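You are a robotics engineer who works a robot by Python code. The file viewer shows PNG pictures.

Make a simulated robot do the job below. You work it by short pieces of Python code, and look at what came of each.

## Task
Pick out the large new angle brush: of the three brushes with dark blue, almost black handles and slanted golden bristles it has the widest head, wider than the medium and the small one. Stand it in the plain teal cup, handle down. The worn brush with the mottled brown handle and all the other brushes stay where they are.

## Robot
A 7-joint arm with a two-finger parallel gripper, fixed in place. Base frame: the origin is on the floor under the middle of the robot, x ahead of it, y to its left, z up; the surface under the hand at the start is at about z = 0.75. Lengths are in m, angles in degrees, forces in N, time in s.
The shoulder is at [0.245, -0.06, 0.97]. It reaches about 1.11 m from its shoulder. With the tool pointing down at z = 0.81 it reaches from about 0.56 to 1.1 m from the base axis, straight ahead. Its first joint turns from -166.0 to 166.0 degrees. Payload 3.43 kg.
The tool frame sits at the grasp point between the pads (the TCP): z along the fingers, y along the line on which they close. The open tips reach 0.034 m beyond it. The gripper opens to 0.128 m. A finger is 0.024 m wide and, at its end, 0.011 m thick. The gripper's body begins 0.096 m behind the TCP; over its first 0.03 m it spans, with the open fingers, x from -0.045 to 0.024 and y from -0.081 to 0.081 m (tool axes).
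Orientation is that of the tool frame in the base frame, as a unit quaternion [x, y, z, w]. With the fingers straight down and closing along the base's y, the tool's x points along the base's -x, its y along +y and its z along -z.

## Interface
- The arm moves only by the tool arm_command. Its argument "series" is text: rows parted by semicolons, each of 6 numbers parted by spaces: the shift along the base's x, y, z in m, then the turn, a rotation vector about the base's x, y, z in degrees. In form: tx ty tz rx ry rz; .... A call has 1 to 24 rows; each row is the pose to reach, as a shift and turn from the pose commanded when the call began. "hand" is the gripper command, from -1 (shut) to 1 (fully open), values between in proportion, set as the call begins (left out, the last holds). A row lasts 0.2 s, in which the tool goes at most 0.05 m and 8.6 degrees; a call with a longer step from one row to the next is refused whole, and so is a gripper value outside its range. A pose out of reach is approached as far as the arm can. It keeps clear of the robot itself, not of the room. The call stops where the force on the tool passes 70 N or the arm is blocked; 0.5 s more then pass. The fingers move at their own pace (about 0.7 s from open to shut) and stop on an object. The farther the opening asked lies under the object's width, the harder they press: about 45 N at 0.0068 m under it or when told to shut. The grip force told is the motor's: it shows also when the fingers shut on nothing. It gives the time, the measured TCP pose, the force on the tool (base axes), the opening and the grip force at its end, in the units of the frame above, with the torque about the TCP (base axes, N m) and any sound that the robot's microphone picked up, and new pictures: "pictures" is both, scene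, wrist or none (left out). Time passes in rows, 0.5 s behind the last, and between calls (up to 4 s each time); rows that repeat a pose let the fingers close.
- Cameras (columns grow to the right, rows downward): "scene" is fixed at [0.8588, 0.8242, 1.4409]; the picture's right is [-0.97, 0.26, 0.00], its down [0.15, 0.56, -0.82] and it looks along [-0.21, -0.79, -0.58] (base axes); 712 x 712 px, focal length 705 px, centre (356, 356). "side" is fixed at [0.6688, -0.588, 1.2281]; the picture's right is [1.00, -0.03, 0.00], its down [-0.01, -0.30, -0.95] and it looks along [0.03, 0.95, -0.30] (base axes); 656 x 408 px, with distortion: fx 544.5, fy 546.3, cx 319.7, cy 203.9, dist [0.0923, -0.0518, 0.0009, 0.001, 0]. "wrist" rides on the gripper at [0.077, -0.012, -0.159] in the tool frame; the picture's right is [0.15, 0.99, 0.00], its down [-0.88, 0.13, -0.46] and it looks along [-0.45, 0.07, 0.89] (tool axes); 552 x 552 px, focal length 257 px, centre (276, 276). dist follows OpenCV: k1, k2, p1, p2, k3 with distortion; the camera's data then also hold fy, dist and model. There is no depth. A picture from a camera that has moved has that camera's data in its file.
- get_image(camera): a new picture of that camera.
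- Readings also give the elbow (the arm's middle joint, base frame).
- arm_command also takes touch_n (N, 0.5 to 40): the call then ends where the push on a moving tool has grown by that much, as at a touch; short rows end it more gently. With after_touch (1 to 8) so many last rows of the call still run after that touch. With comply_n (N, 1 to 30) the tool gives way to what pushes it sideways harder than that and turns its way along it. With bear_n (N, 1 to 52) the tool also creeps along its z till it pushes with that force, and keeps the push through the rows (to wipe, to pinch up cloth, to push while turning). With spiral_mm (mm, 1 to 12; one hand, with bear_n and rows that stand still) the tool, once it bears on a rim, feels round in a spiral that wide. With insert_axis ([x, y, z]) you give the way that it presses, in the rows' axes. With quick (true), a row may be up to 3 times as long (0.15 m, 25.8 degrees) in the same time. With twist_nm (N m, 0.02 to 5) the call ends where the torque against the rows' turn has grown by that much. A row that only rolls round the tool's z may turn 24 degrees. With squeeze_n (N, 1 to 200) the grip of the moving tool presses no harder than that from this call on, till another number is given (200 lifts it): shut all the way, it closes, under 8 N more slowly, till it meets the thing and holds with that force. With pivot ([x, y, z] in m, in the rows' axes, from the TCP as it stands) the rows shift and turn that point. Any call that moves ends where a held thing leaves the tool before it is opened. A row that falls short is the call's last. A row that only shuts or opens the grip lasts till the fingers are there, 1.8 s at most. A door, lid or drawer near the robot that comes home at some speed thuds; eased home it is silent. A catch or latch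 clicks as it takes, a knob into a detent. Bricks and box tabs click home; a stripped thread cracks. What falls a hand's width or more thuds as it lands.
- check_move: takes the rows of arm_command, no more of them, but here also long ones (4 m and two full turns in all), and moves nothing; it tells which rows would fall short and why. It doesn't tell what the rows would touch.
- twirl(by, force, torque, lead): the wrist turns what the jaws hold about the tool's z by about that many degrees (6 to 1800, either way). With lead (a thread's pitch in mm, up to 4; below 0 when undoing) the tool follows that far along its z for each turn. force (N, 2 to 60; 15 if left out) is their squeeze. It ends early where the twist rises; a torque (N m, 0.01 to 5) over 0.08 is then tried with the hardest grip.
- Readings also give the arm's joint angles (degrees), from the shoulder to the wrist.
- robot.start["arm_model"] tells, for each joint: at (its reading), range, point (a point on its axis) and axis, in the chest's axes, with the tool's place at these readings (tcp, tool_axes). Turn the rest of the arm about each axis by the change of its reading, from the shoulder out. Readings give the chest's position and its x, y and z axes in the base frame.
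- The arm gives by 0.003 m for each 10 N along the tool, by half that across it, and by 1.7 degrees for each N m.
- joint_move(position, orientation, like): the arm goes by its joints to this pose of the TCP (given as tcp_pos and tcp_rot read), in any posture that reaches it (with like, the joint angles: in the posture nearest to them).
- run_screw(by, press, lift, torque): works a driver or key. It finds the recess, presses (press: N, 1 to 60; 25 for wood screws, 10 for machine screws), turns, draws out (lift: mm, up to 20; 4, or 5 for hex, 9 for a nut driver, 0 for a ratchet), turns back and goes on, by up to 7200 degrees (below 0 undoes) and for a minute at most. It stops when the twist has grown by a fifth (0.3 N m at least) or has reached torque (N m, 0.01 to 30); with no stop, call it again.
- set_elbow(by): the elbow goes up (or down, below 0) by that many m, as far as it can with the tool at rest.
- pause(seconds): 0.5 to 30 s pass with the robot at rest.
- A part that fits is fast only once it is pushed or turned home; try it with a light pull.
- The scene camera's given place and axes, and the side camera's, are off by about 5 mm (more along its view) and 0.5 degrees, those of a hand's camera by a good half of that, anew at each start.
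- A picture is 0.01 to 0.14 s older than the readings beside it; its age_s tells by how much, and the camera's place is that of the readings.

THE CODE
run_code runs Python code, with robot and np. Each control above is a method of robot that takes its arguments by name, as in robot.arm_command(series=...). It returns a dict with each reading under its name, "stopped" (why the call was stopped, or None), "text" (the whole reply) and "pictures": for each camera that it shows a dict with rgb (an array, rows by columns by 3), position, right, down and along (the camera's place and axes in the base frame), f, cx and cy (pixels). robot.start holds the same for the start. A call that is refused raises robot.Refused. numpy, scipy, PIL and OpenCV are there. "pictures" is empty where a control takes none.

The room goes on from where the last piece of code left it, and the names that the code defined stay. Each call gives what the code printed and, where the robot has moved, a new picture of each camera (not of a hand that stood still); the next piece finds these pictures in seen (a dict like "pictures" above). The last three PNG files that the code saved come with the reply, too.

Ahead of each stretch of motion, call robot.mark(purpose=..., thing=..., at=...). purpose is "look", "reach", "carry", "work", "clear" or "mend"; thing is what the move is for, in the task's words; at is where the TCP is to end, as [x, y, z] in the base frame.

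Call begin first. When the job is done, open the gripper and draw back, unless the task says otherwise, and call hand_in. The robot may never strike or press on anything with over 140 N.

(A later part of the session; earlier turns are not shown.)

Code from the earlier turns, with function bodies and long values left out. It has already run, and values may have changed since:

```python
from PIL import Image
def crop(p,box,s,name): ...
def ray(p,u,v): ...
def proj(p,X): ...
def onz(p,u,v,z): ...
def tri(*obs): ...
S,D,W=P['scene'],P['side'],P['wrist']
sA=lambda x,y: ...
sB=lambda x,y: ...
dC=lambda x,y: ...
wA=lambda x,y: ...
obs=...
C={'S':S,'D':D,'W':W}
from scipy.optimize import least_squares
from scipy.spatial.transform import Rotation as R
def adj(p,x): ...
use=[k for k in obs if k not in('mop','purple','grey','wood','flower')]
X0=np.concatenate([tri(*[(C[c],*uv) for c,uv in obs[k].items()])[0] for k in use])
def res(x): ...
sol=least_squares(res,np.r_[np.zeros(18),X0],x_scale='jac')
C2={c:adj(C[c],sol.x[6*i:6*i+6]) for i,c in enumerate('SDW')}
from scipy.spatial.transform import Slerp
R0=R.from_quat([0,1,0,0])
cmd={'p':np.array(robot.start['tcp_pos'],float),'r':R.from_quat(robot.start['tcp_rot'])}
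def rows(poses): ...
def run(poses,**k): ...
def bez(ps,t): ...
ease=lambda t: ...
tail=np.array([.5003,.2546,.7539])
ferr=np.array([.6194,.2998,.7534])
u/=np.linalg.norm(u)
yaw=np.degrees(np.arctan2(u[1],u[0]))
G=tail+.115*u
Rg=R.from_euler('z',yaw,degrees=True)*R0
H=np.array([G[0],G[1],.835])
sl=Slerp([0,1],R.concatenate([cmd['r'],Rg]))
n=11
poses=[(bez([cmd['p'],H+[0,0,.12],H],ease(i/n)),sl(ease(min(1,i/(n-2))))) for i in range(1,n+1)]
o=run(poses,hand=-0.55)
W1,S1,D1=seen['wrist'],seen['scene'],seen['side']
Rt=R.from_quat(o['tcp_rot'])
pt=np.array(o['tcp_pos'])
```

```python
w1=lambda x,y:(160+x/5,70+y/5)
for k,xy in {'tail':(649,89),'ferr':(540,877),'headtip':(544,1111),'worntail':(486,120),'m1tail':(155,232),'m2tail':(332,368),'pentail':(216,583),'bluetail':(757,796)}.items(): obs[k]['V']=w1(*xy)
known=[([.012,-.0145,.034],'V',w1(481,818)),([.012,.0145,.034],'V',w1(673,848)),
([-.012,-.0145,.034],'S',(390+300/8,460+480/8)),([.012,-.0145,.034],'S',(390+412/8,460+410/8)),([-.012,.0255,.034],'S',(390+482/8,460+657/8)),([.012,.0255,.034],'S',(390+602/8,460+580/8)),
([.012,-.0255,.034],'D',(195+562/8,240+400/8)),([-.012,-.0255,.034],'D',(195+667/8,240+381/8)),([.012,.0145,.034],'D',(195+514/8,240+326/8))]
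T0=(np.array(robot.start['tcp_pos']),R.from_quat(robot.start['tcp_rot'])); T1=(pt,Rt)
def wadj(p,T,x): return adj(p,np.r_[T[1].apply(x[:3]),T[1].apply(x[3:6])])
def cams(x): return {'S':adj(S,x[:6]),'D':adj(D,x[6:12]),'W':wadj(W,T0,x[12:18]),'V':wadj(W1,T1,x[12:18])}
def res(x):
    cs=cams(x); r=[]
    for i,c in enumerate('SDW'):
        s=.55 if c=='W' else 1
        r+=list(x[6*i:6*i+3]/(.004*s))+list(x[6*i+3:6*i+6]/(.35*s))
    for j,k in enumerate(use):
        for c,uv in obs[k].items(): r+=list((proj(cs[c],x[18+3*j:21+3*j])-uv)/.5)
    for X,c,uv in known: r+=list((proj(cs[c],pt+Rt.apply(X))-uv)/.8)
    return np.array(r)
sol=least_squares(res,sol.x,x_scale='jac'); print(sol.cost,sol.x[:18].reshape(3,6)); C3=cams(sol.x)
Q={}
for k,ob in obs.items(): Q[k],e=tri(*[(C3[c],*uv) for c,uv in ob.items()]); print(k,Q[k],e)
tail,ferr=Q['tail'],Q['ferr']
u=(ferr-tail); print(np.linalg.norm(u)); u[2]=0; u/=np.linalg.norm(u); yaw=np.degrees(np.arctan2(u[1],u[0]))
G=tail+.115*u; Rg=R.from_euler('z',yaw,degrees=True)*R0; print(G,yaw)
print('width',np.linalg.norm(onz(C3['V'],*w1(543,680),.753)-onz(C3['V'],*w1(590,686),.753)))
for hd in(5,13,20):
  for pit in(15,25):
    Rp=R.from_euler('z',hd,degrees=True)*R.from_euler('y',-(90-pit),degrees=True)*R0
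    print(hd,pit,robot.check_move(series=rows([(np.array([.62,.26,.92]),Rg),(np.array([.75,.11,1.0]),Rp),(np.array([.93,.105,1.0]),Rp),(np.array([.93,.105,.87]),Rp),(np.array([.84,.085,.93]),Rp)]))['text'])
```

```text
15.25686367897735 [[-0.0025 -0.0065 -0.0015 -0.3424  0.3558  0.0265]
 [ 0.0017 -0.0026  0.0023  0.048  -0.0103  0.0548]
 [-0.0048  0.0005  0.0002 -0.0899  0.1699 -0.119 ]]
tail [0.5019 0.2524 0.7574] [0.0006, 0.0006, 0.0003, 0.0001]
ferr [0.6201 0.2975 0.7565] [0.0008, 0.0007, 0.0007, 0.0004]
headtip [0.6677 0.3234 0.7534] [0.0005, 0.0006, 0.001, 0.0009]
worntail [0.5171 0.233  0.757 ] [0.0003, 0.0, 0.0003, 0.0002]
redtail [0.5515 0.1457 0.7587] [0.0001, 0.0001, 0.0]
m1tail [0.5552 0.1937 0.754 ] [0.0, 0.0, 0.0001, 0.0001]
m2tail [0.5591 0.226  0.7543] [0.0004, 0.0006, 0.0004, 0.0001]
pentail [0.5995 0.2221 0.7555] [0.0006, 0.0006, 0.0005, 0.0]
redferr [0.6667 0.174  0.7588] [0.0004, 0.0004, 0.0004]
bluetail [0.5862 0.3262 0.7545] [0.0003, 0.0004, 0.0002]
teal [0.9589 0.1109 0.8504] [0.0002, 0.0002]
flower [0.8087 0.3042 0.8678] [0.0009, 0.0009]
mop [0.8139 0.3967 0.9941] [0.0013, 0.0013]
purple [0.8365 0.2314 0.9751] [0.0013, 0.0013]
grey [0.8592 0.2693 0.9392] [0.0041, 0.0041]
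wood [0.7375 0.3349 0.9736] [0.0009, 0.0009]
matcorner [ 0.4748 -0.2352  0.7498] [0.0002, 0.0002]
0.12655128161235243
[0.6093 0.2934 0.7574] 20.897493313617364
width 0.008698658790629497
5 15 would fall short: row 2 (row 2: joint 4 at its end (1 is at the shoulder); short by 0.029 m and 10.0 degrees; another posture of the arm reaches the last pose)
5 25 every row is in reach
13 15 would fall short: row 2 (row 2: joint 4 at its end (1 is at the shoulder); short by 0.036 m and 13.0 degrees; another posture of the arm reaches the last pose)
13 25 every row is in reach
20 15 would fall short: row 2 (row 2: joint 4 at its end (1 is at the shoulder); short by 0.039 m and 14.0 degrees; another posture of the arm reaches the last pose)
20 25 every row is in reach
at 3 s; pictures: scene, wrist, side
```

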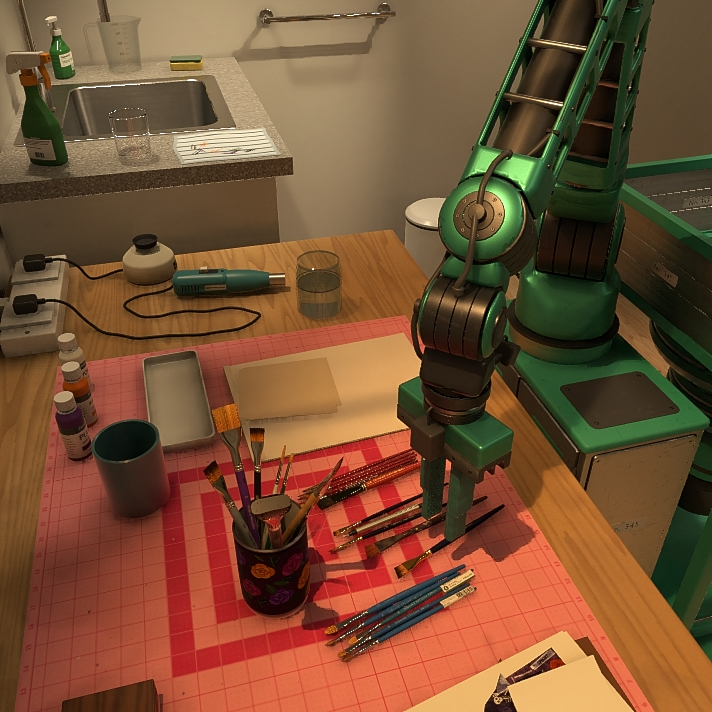

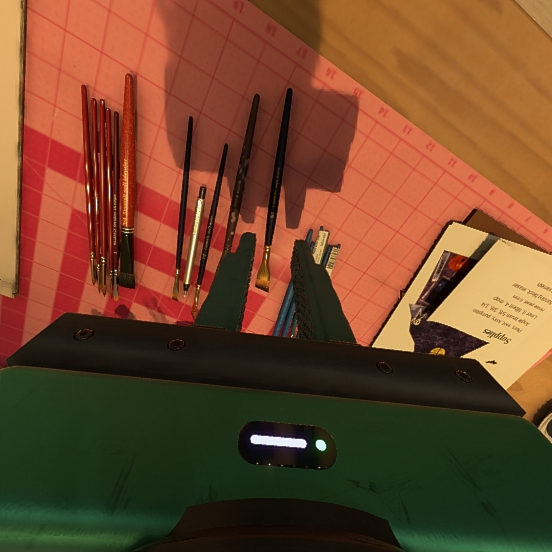

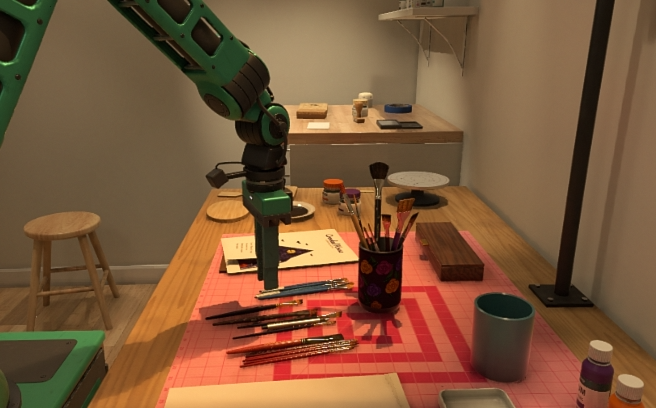

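```python
G=tail+.112*u
Gp=np.array([G[0],G[1],.7866]); p0=cmd['p'].copy()
robot.mark(purpose='reach',thing='large new angle brush',at=list(Gp))
poses=[(bez([p0,Gp+[0,0,.025],Gp],t),Rg) for t in (.2,.4,.6,.75,.87,.95,1)]
o=run(poses,touch_n=4)
if not o['stopped']:
    o=run([(cmd['p'],cmd['r'])],hand=-1,squeeze_n=25)
```

```text
clock: 5.7
tcp_pos: [0.6057, 0.2936, 0.7866]
tcp_rot: [-0.182, 0.983, 0.004, 0.0]
contact_force: [-0.1, -0.5, 0.4]
torque: [0.03, -0.03, -0.03]
finger_gap: 0.0291
finger_force: 0.0
joint angles: [-52.0, 26.3, -8.8, 120.7, -4.4, 32.5, 25.5]
elbow: [0.3958, 0.1277, 1.3604]
joints allow a turn about the tool's z of: [150.0, -200.0]
chest position: [0.258, 0.0006, 0.967]
chest axes: [[0.9999, -0.0002, -0.0137], [0.0002, 1.0, 0.0], [0.0137, 0.0, 0.9999]]
clock: 7.1
tcp_pos: [0.6039, 0.2927, 0.7858]
tcp_rot: [-0.182, 0.983, 0.003, 0.0]
contact_force: [0.5, 0.7, 0.3]
mean force: [-0.12, -0.3, 0.06]
torque: [0.0, 0.01, 0.0]
finger_gap: 0.0073
finger_force: 27.2
joint angles: [-52.1, 26.2, -8.8, 120.8, -4.2, 32.4, 25.4]
elbow: [0.3978, 0.1255, 1.3607]
joints allow a turn about the tool's z of: [150.0, -200.0]
chest position: [0.258, 0.0006, 0.967]
chest axes: [[0.9999, -0.0002, -0.0137], [0.0002, 1.0, 0.0], [0.0137, 0.0, 0.9999]]
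at 7 s; pictures: scene, wrist, side
```

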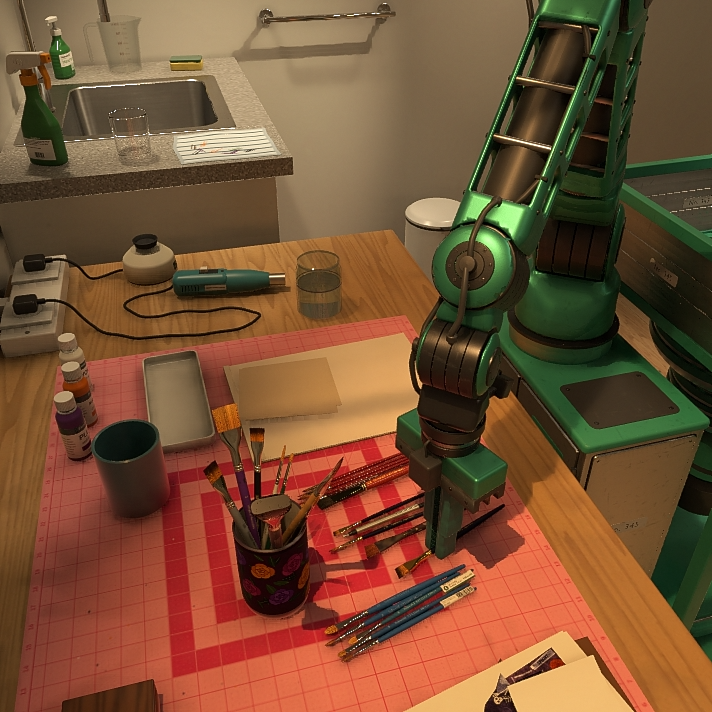

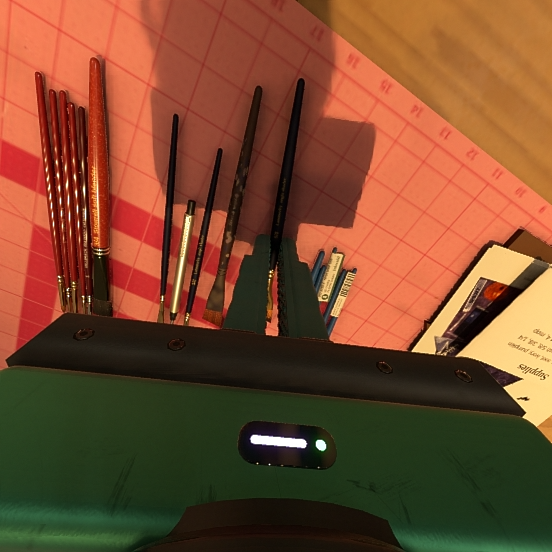

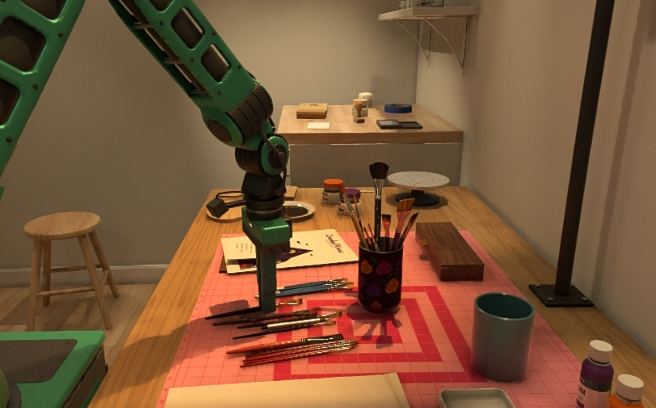

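```python
W2=seen['wrist']; pg,rg=np.array(o['tcp_pos']),R.from_quat(o['tcp_rot'])
tail_t=rg.inv().apply(tail-pg); head_t=rg.inv().apply(tail+.18*u-pg); print(tail_t,head_t)
crop(W2,(220,200,330,330),8,'a.png')
# rim
zr=Q['teal'][2]
for c,pts,f in [('S',[(200,370),(500,172),(688,270),(390,487),(300,230),(600,410)],lambda x,y:(70+x/8,400+y/8)),('D',[(215,220),(360,150),(657,283),(510,347),(300,302),(560,192)],lambda x,y:(450+x/8,275+y/8))]:
    A=np.array([onz(C3[c],*f(*p),zr)[:2] for p in pts])
    print(c,least_squares(lambda x:np.linalg.norm(A-x[:2],axis=1)-x[2],[.96,.11,.04]).x)
cup=Q['teal'].copy()
hd,pit=13,22
h=np.array([np.cos(np.radians(hd)),np.sin(np.radians(hd)),0])
Rp=R.from_euler('z',hd,degrees=True)*R.from_euler('y',-(90-pit),degrees=True)*R0
tailH=cup+[0,0,.025]-.002*h
PH=tailH-Rp.apply(tail_t); print(PH)
p0=cmd['p'].copy(); sl=Slerp([0,1],R.concatenate([cmd['r'],Rp])); n=24
ctrl=[p0,p0+[0,0,.16],[.62,.12,1.0],[.80,.06,1.04],PH]
poses=[]
for i in range(1,n+1):
    t=ease(i/n); poses.append((bez(ctrl,t),sl(ease(np.clip((i-6)/(n-6),0,1)))))
fl=Q['flower']
obst=np.array([fl+(Q[k]-fl)*s for k in('mop','purple','grey','wood') for s in np.linspace(0,1,6)]+[fl+[.043*np.cos(a),.043*np.sin(a),-z] for a in np.arange(0,6.3,.5) for z in(0,.05,.1)]+[[.77,.24,.93],[.79,.23,.93]])
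body=np.array([[x,y,z] for x in(-.045,0,.024) for y in(-.081,0,.081) for z in(-.096,-.13,-.17)]+[[0,0,.034],[0,0,-.03],[.1,-.012,-.159]]+[tail_t+(head_t-tail_t)*s for s in np.linspace(0,1,6)])
pp,pr=p0,cmd['r']
for p,r in poses:
    B=p+r.apply(body)
    print(p,'step %.3f %.1f'%(np.linalg.norm(p-pp),np.degrees((r*pr.inv()).magnitude())),'clear %.3f'%np.linalg.norm(B[:,None]-obst[None],axis=2).min(),'tail',p+r.apply(tail_t)); pp,pr=p,r
print(robot.check_move(series=rows(poses))['text'])
```

```text
[ 0.1097 -0.0013  0.0283] [-0.0703 -0.0015  0.0285]
S [0.9589 0.109  0.0362]
D [0.9582 0.1129 0.0366]
[0.9712 0.115  0.9878]
[0.6065 0.2923 0.7898] step 0.003 0.0 clear 0.093 tail [0.5044 0.252  0.7615]
[0.6065 0.292  0.7989] step 0.009 0.0 clear 0.093 tail [0.5044 0.2516 0.7707]
[0.6067 0.2905 0.8129] step 0.014 0.0 clear 0.094 tail [0.5046 0.2502 0.7847]
[0.6072 0.2871 0.8306] step 0.018 0.0 clear 0.093 tail [0.5051 0.2468 0.8024]
[0.6083 0.2809 0.8508] step 0.021 0.0 clear 0.092 tail [0.5062 0.2406 0.8225]
[0.6106 0.2713 0.8723] step 0.024 0.0 clear 0.094 tail [0.5085 0.231  0.844 ]
[0.6146 0.258  0.8941] step 0.026 0.6 clear 0.088 tail [0.5128 0.2179 0.8646]
[0.6211 0.2414 0.9153] step 0.028 1.7 clear 0.086 tail [0.5201 0.2019 0.8825]
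[0.6307 0.2221 0.9352] step 0.029 2.7 clear 0.073 tail [0.531  0.1835 0.8974]
[0.644  0.201  0.9532] step 0.031 3.6 clear 0.059 tail [0.5465 0.1638 0.9089]
[0.6613 0.1794 0.9691] step 0.032 4.3 clear 0.059 tail [0.5669 0.144  0.9172]
[0.6827 0.1585 0.9825] step 0.033 4.8 clear 0.076 tail [0.5926 0.1253 0.9224]
[0.7081 0.1396 0.9933] step 0.033 5.3 clear 0.091 tail [0.6233 0.1089 0.9247]
[0.7369 0.1237 1.0014] step 0.034 5.5 clear 0.097 tail [0.6585 0.0958 0.9244]
[0.7682 0.1113 1.0067] step 0.034 5.7 clear 0.110 tail [0.6971 0.0865 0.922 ]
[0.8008 0.1029 1.0095] step 0.034 5.7 clear 0.123 tail [0.7379 0.0813 0.9177]
[0.8337 0.0984 1.0098] step 0.033 5.5 clear 0.129 tail [0.7793 0.08   0.9121]
[0.8654 0.0973 1.008 ] step 0.032 5.3 clear 0.133 tail [0.8196 0.082  0.9055]
[0.8947 0.099  1.0047] step 0.030 4.8 clear 0.112 tail [0.8571 0.0866 0.8984]
[0.9204 0.1025 1.0003] step 0.026 4.3 clear 0.094 tail [0.8904 0.0927 0.8915]
[0.9417 0.1068 0.9958] step 0.022 3.6 clear 0.081 tail [0.9182 0.0992 0.8852]
[0.9577 0.111  0.9917] step 0.017 2.7 clear 0.073 tail [0.9391 0.105  0.88  ]
[0.9677 0.1139 0.9888] step 0.011 1.7 clear 0.069 tail [0.9524 0.109  0.8766]
[0.9712 0.115  0.9878] step 0.004 0.6 clear 0.068 tail [0.957  0.1105 0.8754]
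every row is in reach
at 7 s; pictures: scene, wrist, side, a.png
```

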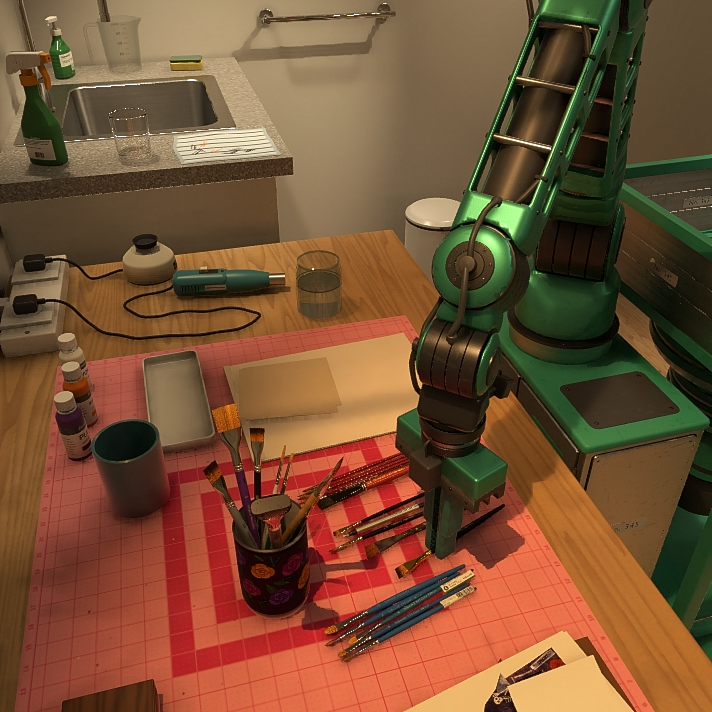

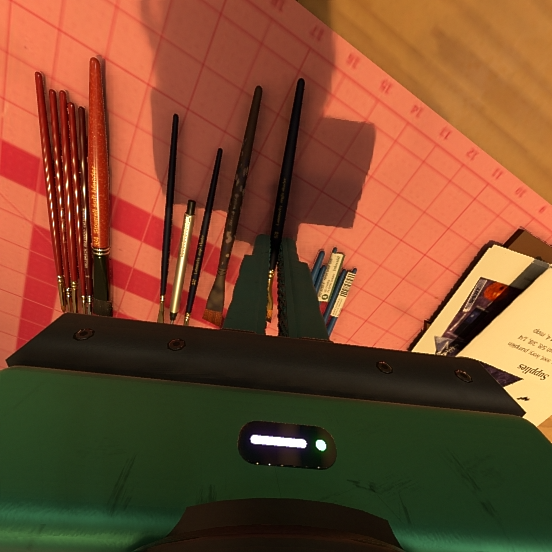

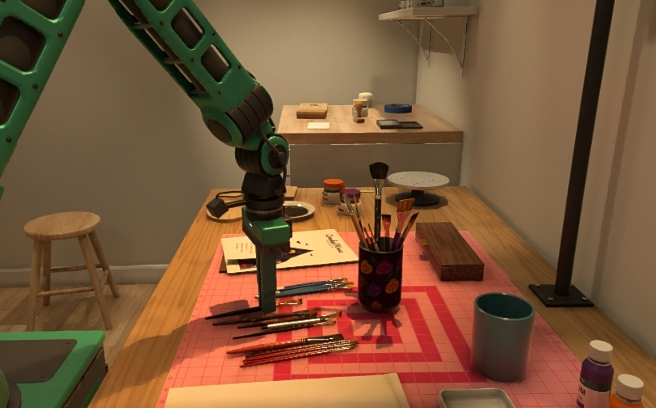

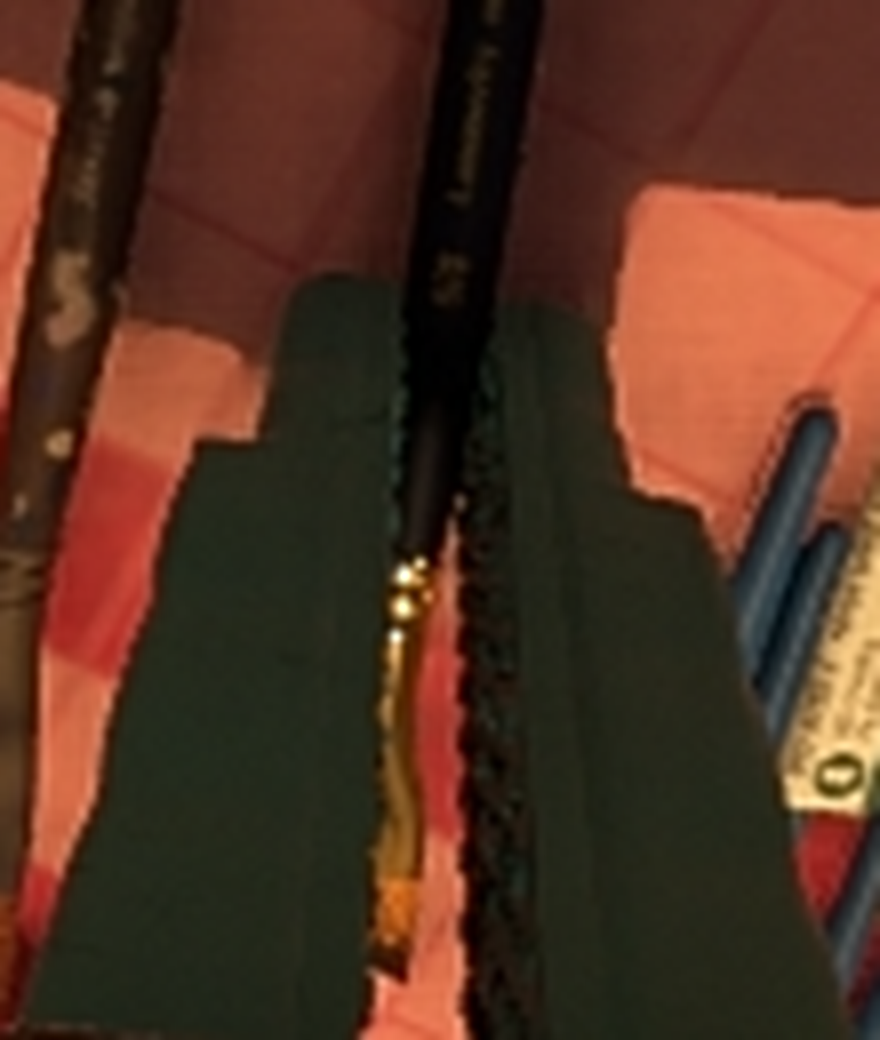

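```python
tailE=np.array([cup[0],cup[1],.759])-.018*h; PE=tailE-Rp.apply(tail_t)
robot.mark(purpose='carry',thing='large new angle brush',at=list(PE))
o=run(poses)
```

```text
clock: 12.4
tcp_pos: [0.9689, 0.115, 0.988]
tcp_rot: [-0.096, 0.823, 0.065, 0.555]
contact_force: [-0.5, -0.1, -0.5]
torque: [-0.01, 0.01, 0.0]
finger_gap: 0.0073
finger_force: 27.5
joint angles: [-33.5, 23.6, -24.8, 118.4, -6.8, -29.3, 4.5]
elbow: [0.4352, 0.0459, 1.3752]
joints allow a turn about the tool's z of: [170.0, -180.0]
chest position: [0.2581, 0.0006, 0.9669]
chest axes: [[0.9999, -0.0001, -0.0138], [0.0001, 1.0, 0.0], [0.0138, 0.0, 0.9999]]
at 12 s; pictures: scene, wrist, side
```

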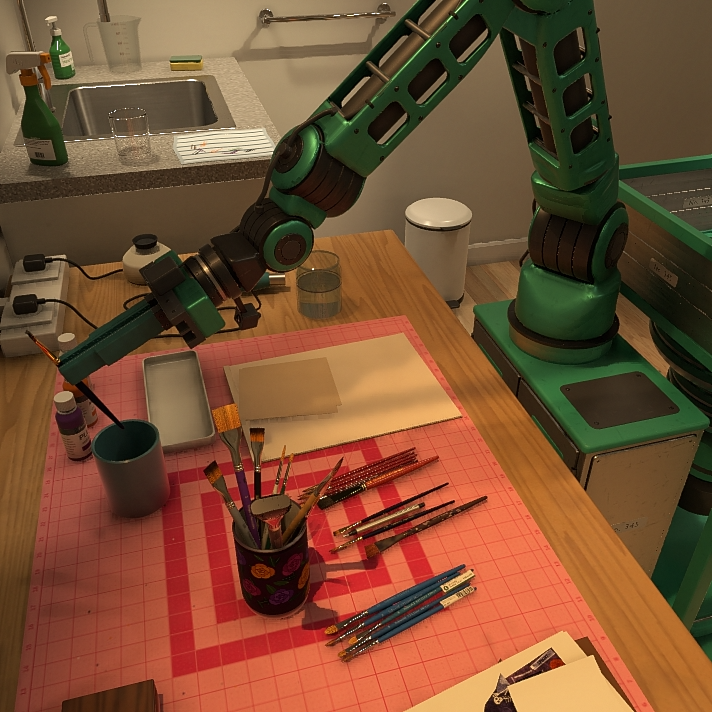

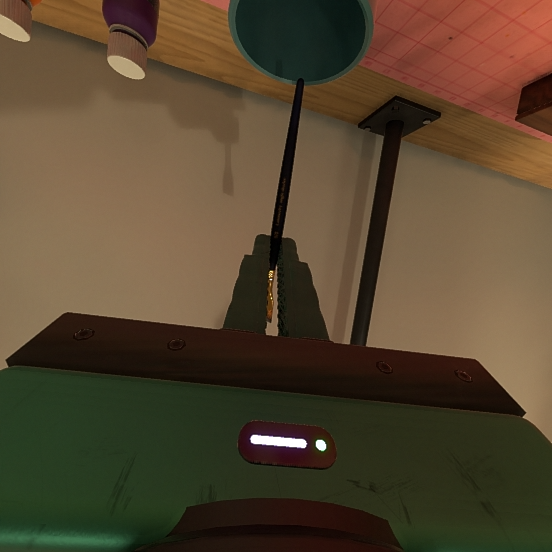

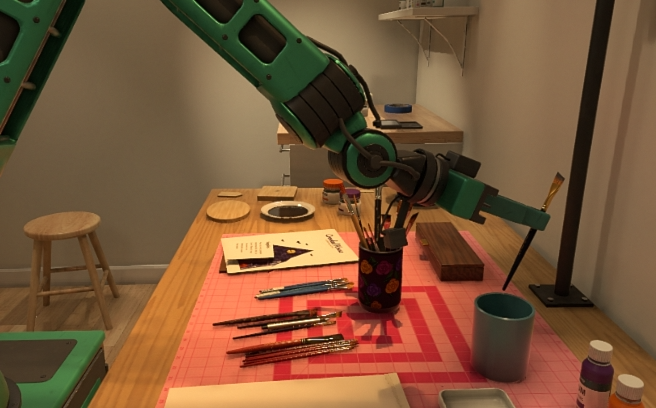

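```python
print('tail seen',tri((C3['S'],123.5,427.5),(C3['D'],504,290)),'expected',np.array(o['tcp_pos'])+R.from_quat(o['tcp_rot']).apply(tail_t))
p0=cmd['p'].copy(); P1=PE+[0,0,.012]; n=6
o=run([(bez([p0,P1+[0,0,.05],P1],ease(i/n)),Rp) for i in range(1,n+1)])
if not o['stopped']:
    o=run([(P1-[0,0,.002*i],Rp) for i in range(1,10)],touch_n=2)
print('tail',np.array(o['tcp_pos'])+R.from_quat(o['tcp_rot']).apply(tail_t))
```

```text
tail seen (array([0.9567, 0.1137, 0.8747]), [0.0004, 0.0004]) expected [0.9547 0.1104 0.8757]
clock: 14.2
tcp_pos: [0.9538, 0.1126, 0.882]
tcp_rot: [-0.096, 0.823, 0.065, 0.555]
contact_force: [-0.8, -0.3, 0.6]
torque: [0.01, 0.02, -0.02]
finger_gap: 0.0073
finger_force: 27.4
joint angles: [-32.6, 33.9, -23.9, 123.1, -7.7, -43.9, 6.4]
elbow: [0.4946, 0.0808, 1.3263]
joints allow a turn about the tool's z of: [170.0, -220.0]
chest position: [0.258, 0.0006, 0.9669]
chest axes: [[0.9999, -0.0001, -0.0138], [0.0001, 1.0, 0.0], [0.0138, 0.0, 0.9999]]
clock: 16.1
tcp_pos: [0.9544, 0.1116, 0.8729]
tcp_rot: [-0.096, 0.823, 0.065, 0.556]
contact_force: [0.5, -0.7, 0.0]
torque: [-0.01, 0.06, 0.02]
finger_gap: 0.0073
finger_force: 26.6
joint angles: [-32.3, 35.1, -23.6, 123.2, -7.6, -45.2, 6.6]
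elbow: [0.5022, 0.0819, 1.3201]
joints allow a turn about the tool's z of: [170.0, -220.0]
chest position: [0.258, 0.0006, 0.9669]
chest axes: [[0.9999, -0.0001, -0.0138], [0.0001, 1.0, 0.0], [0.0138, 0.0, 0.9999]]
stopped in row 7: the force on the tool changed by as much as was asked; the commanded pose now lies on the row's line, as far along as the tool got
tail [0.9404 0.107  0.7605]
at 16 s; pictures: scene, wrist, side
```

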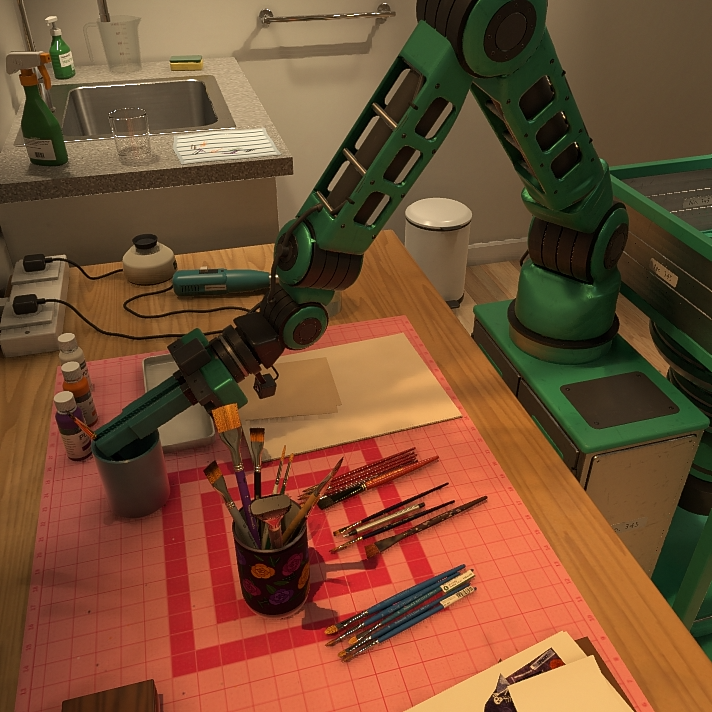

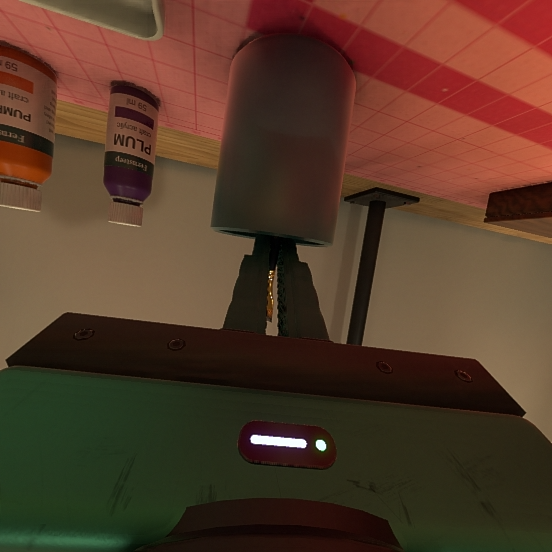

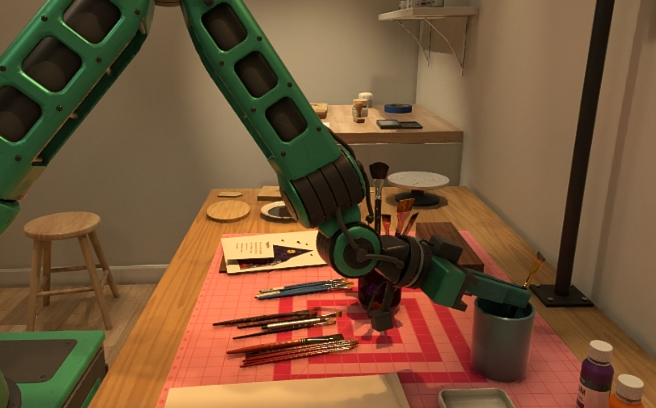

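```python
p0=cmd['p'].copy(); r0=cmd['r']; zt=r0.apply([0,0,1])
Pm=p0-.05*zt+[0,0,.015]; Pf=p0-.10*zt+[0,-.01,.10]
robot.mark(purpose='clear',thing='large new angle brush',at=list(Pf))
o=run([(p0,r0)],hand=-0.66)
n=7
o=run([(bez([p0,Pm,Pf],ease(i/n)),r0) for i in range(1,n+1)])
```

```text
clock: 16.9
tcp_pos: [0.9542, 0.1116, 0.8726]
tcp_rot: [-0.096, 0.824, 0.064, 0.555]
contact_force: [0.9, -1.2, 0.4]
mean force: [-0.03, -0.22, 0.8]
torque: [0.0, -0.03, -0.02]
finger_gap: 0.0213
finger_force: 0.0
joint angles: [-32.3, 35.1, -23.6, 123.2, -7.6, -45.1, 6.6]
elbow: [0.5022, 0.0819, 1.3201]
joints allow a turn about the tool's z of: [170.0, -220.0]
chest position: [0.258, 0.0006, 0.9669]
chest axes: [[0.9999, -0.0001, -0.0138], [0.0001, 1.0, 0.0], [0.0138, 0.0, 0.9999]]
clock: 18.9
tcp_pos: [0.8628, 0.0807, 1.0101]
tcp_rot: [-0.096, 0.823, 0.065, 0.555]
contact_force: [0.7, -1.2, -0.6]
torque: [0.01, -0.03, -0.01]
finger_gap: 0.0214
finger_force: 0.0
joint angles: [-34.8, 9.9, -24.6, 134.4, -4.7, -32.3, 0.1]
elbow: [0.3476, -0.0085, 1.415]
joints allow a turn about the tool's z of: [170.0, -170.0]
chest position: [0.258, 0.0006, 0.967]
chest axes: [[0.9999, 0.0, -0.0137], [0.0, 1.0, 0.0], [0.0137, 0.0, 0.9999]]
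at 19 s; pictures: scene, wrist, side
```

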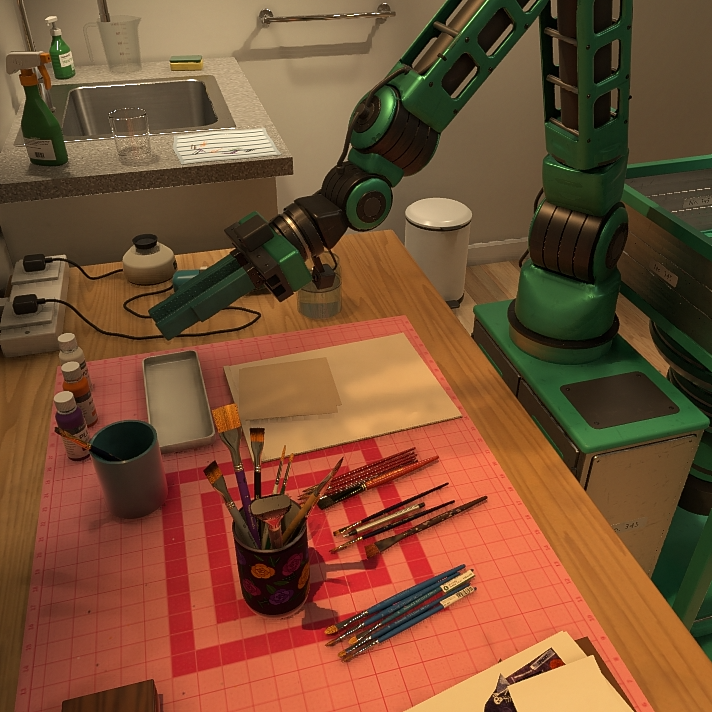

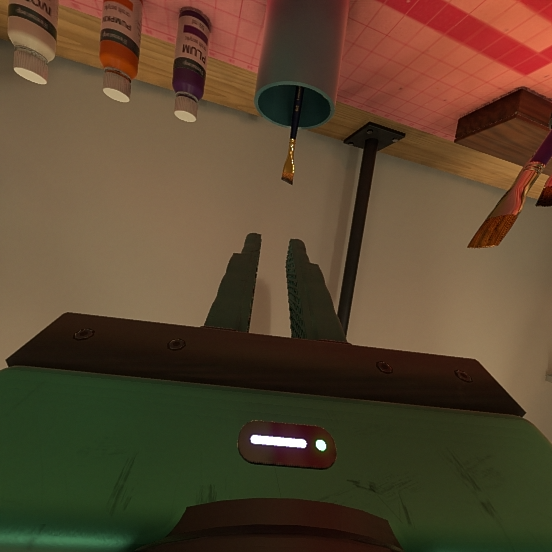

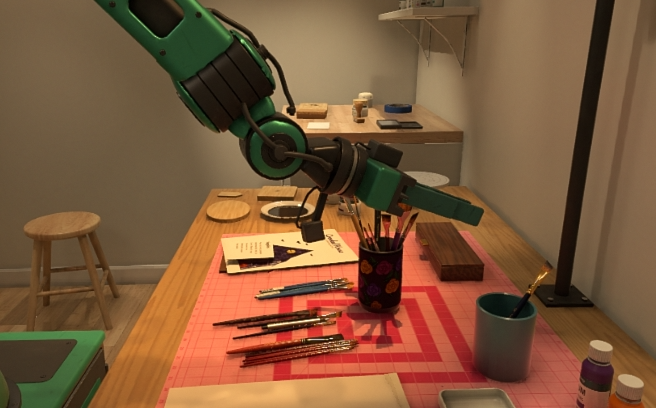

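```python
Sa,Da=seen['scene'],seen['side']
Sb=robot.get_image(camera='scene'); print(Sb['text']); Sb=Sb['pictures']['scene']
Db=robot.get_image(camera='side')['pictures']['side']
def strip(ps,box,s,name):
    a=np.hstack([p['rgb'][box[1]:box[3],box[0]:box[2]] for p in ps]); im=Image.fromarray(a); im.resize((im.width*s,im.height*s),Image.LANCZOS).save(name)
strip([S,Sa,Sb],(45,400,185,530),4,'a.png'); strip([D,Da,Db],(455,250,570,395),4,'b.png'); strip([S,Sb],(190,390,520,680),3,'c.png')
```

```text
taken
at 19 s; pictures: a.png, b.png, c.png
```

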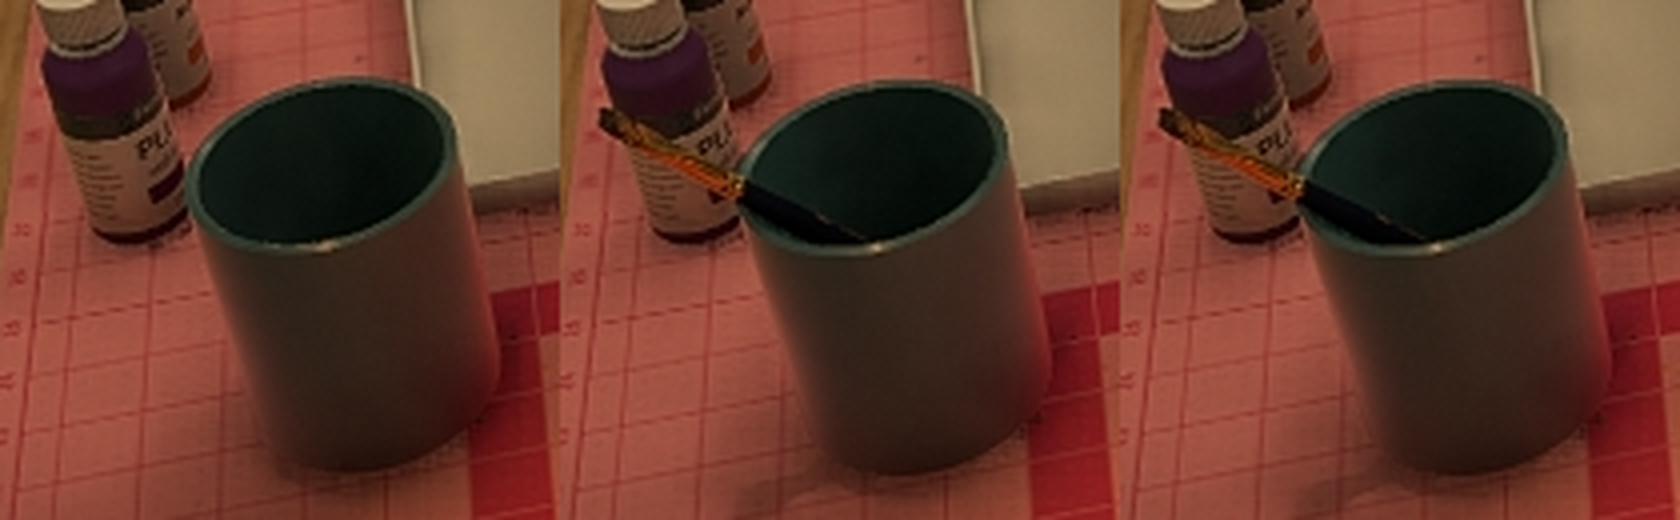

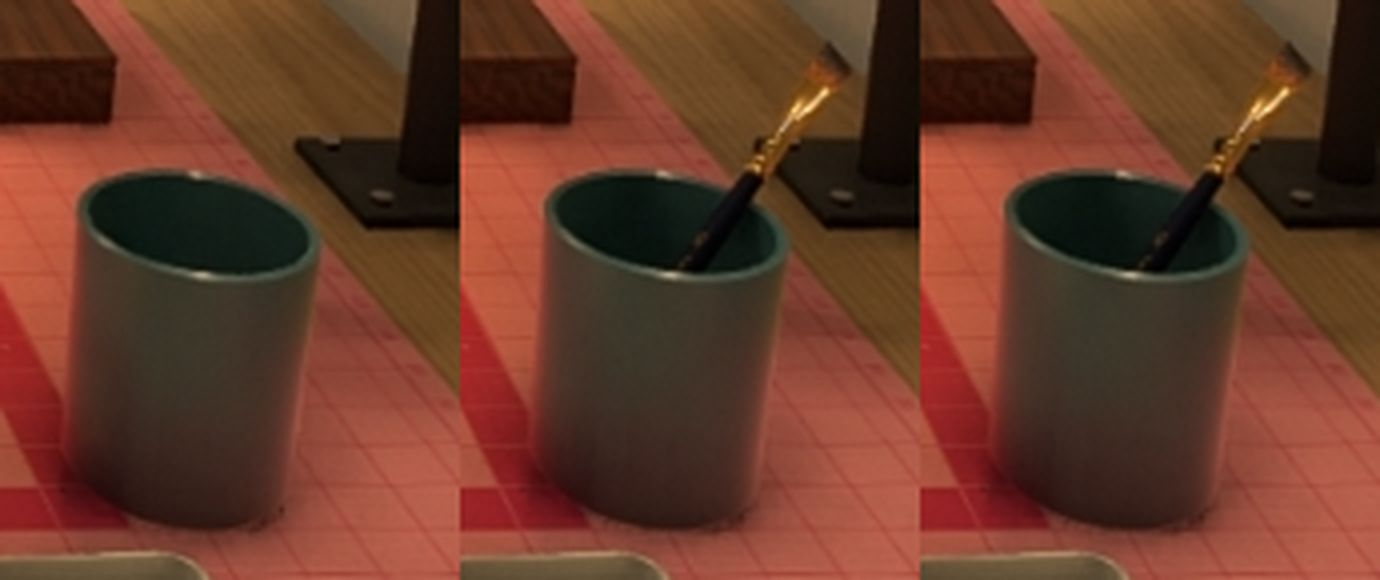

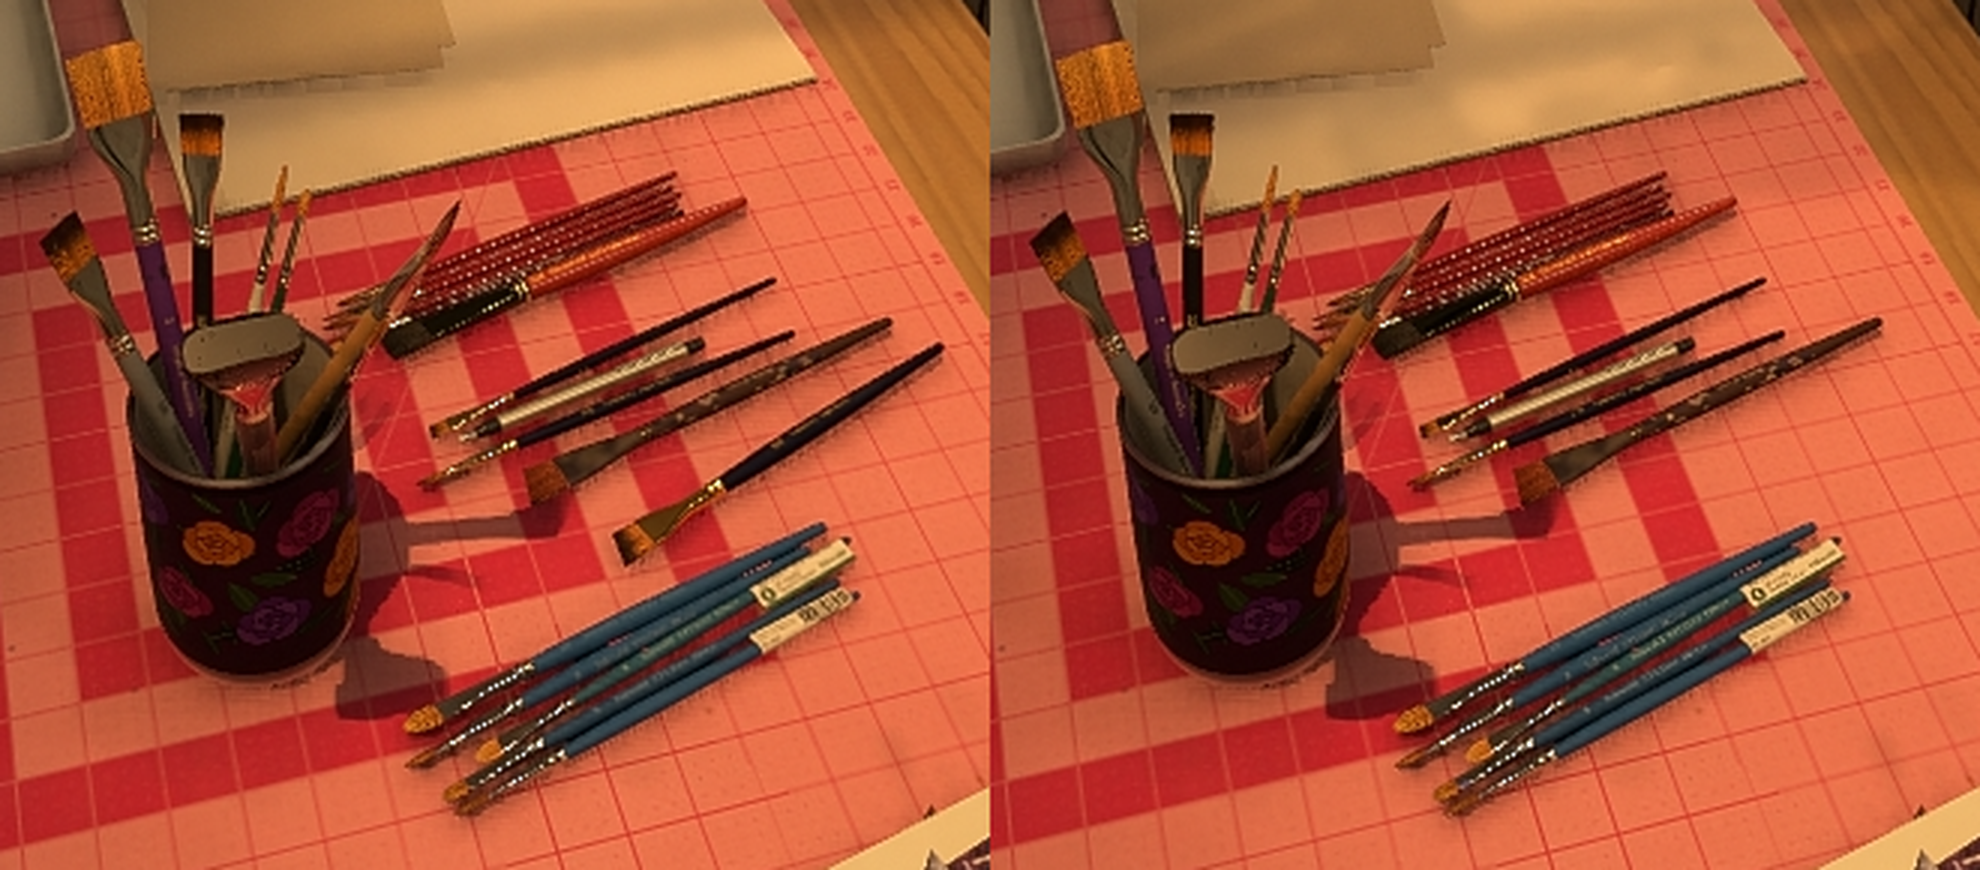

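Request:
hand_in()

```text
Handed in.
```

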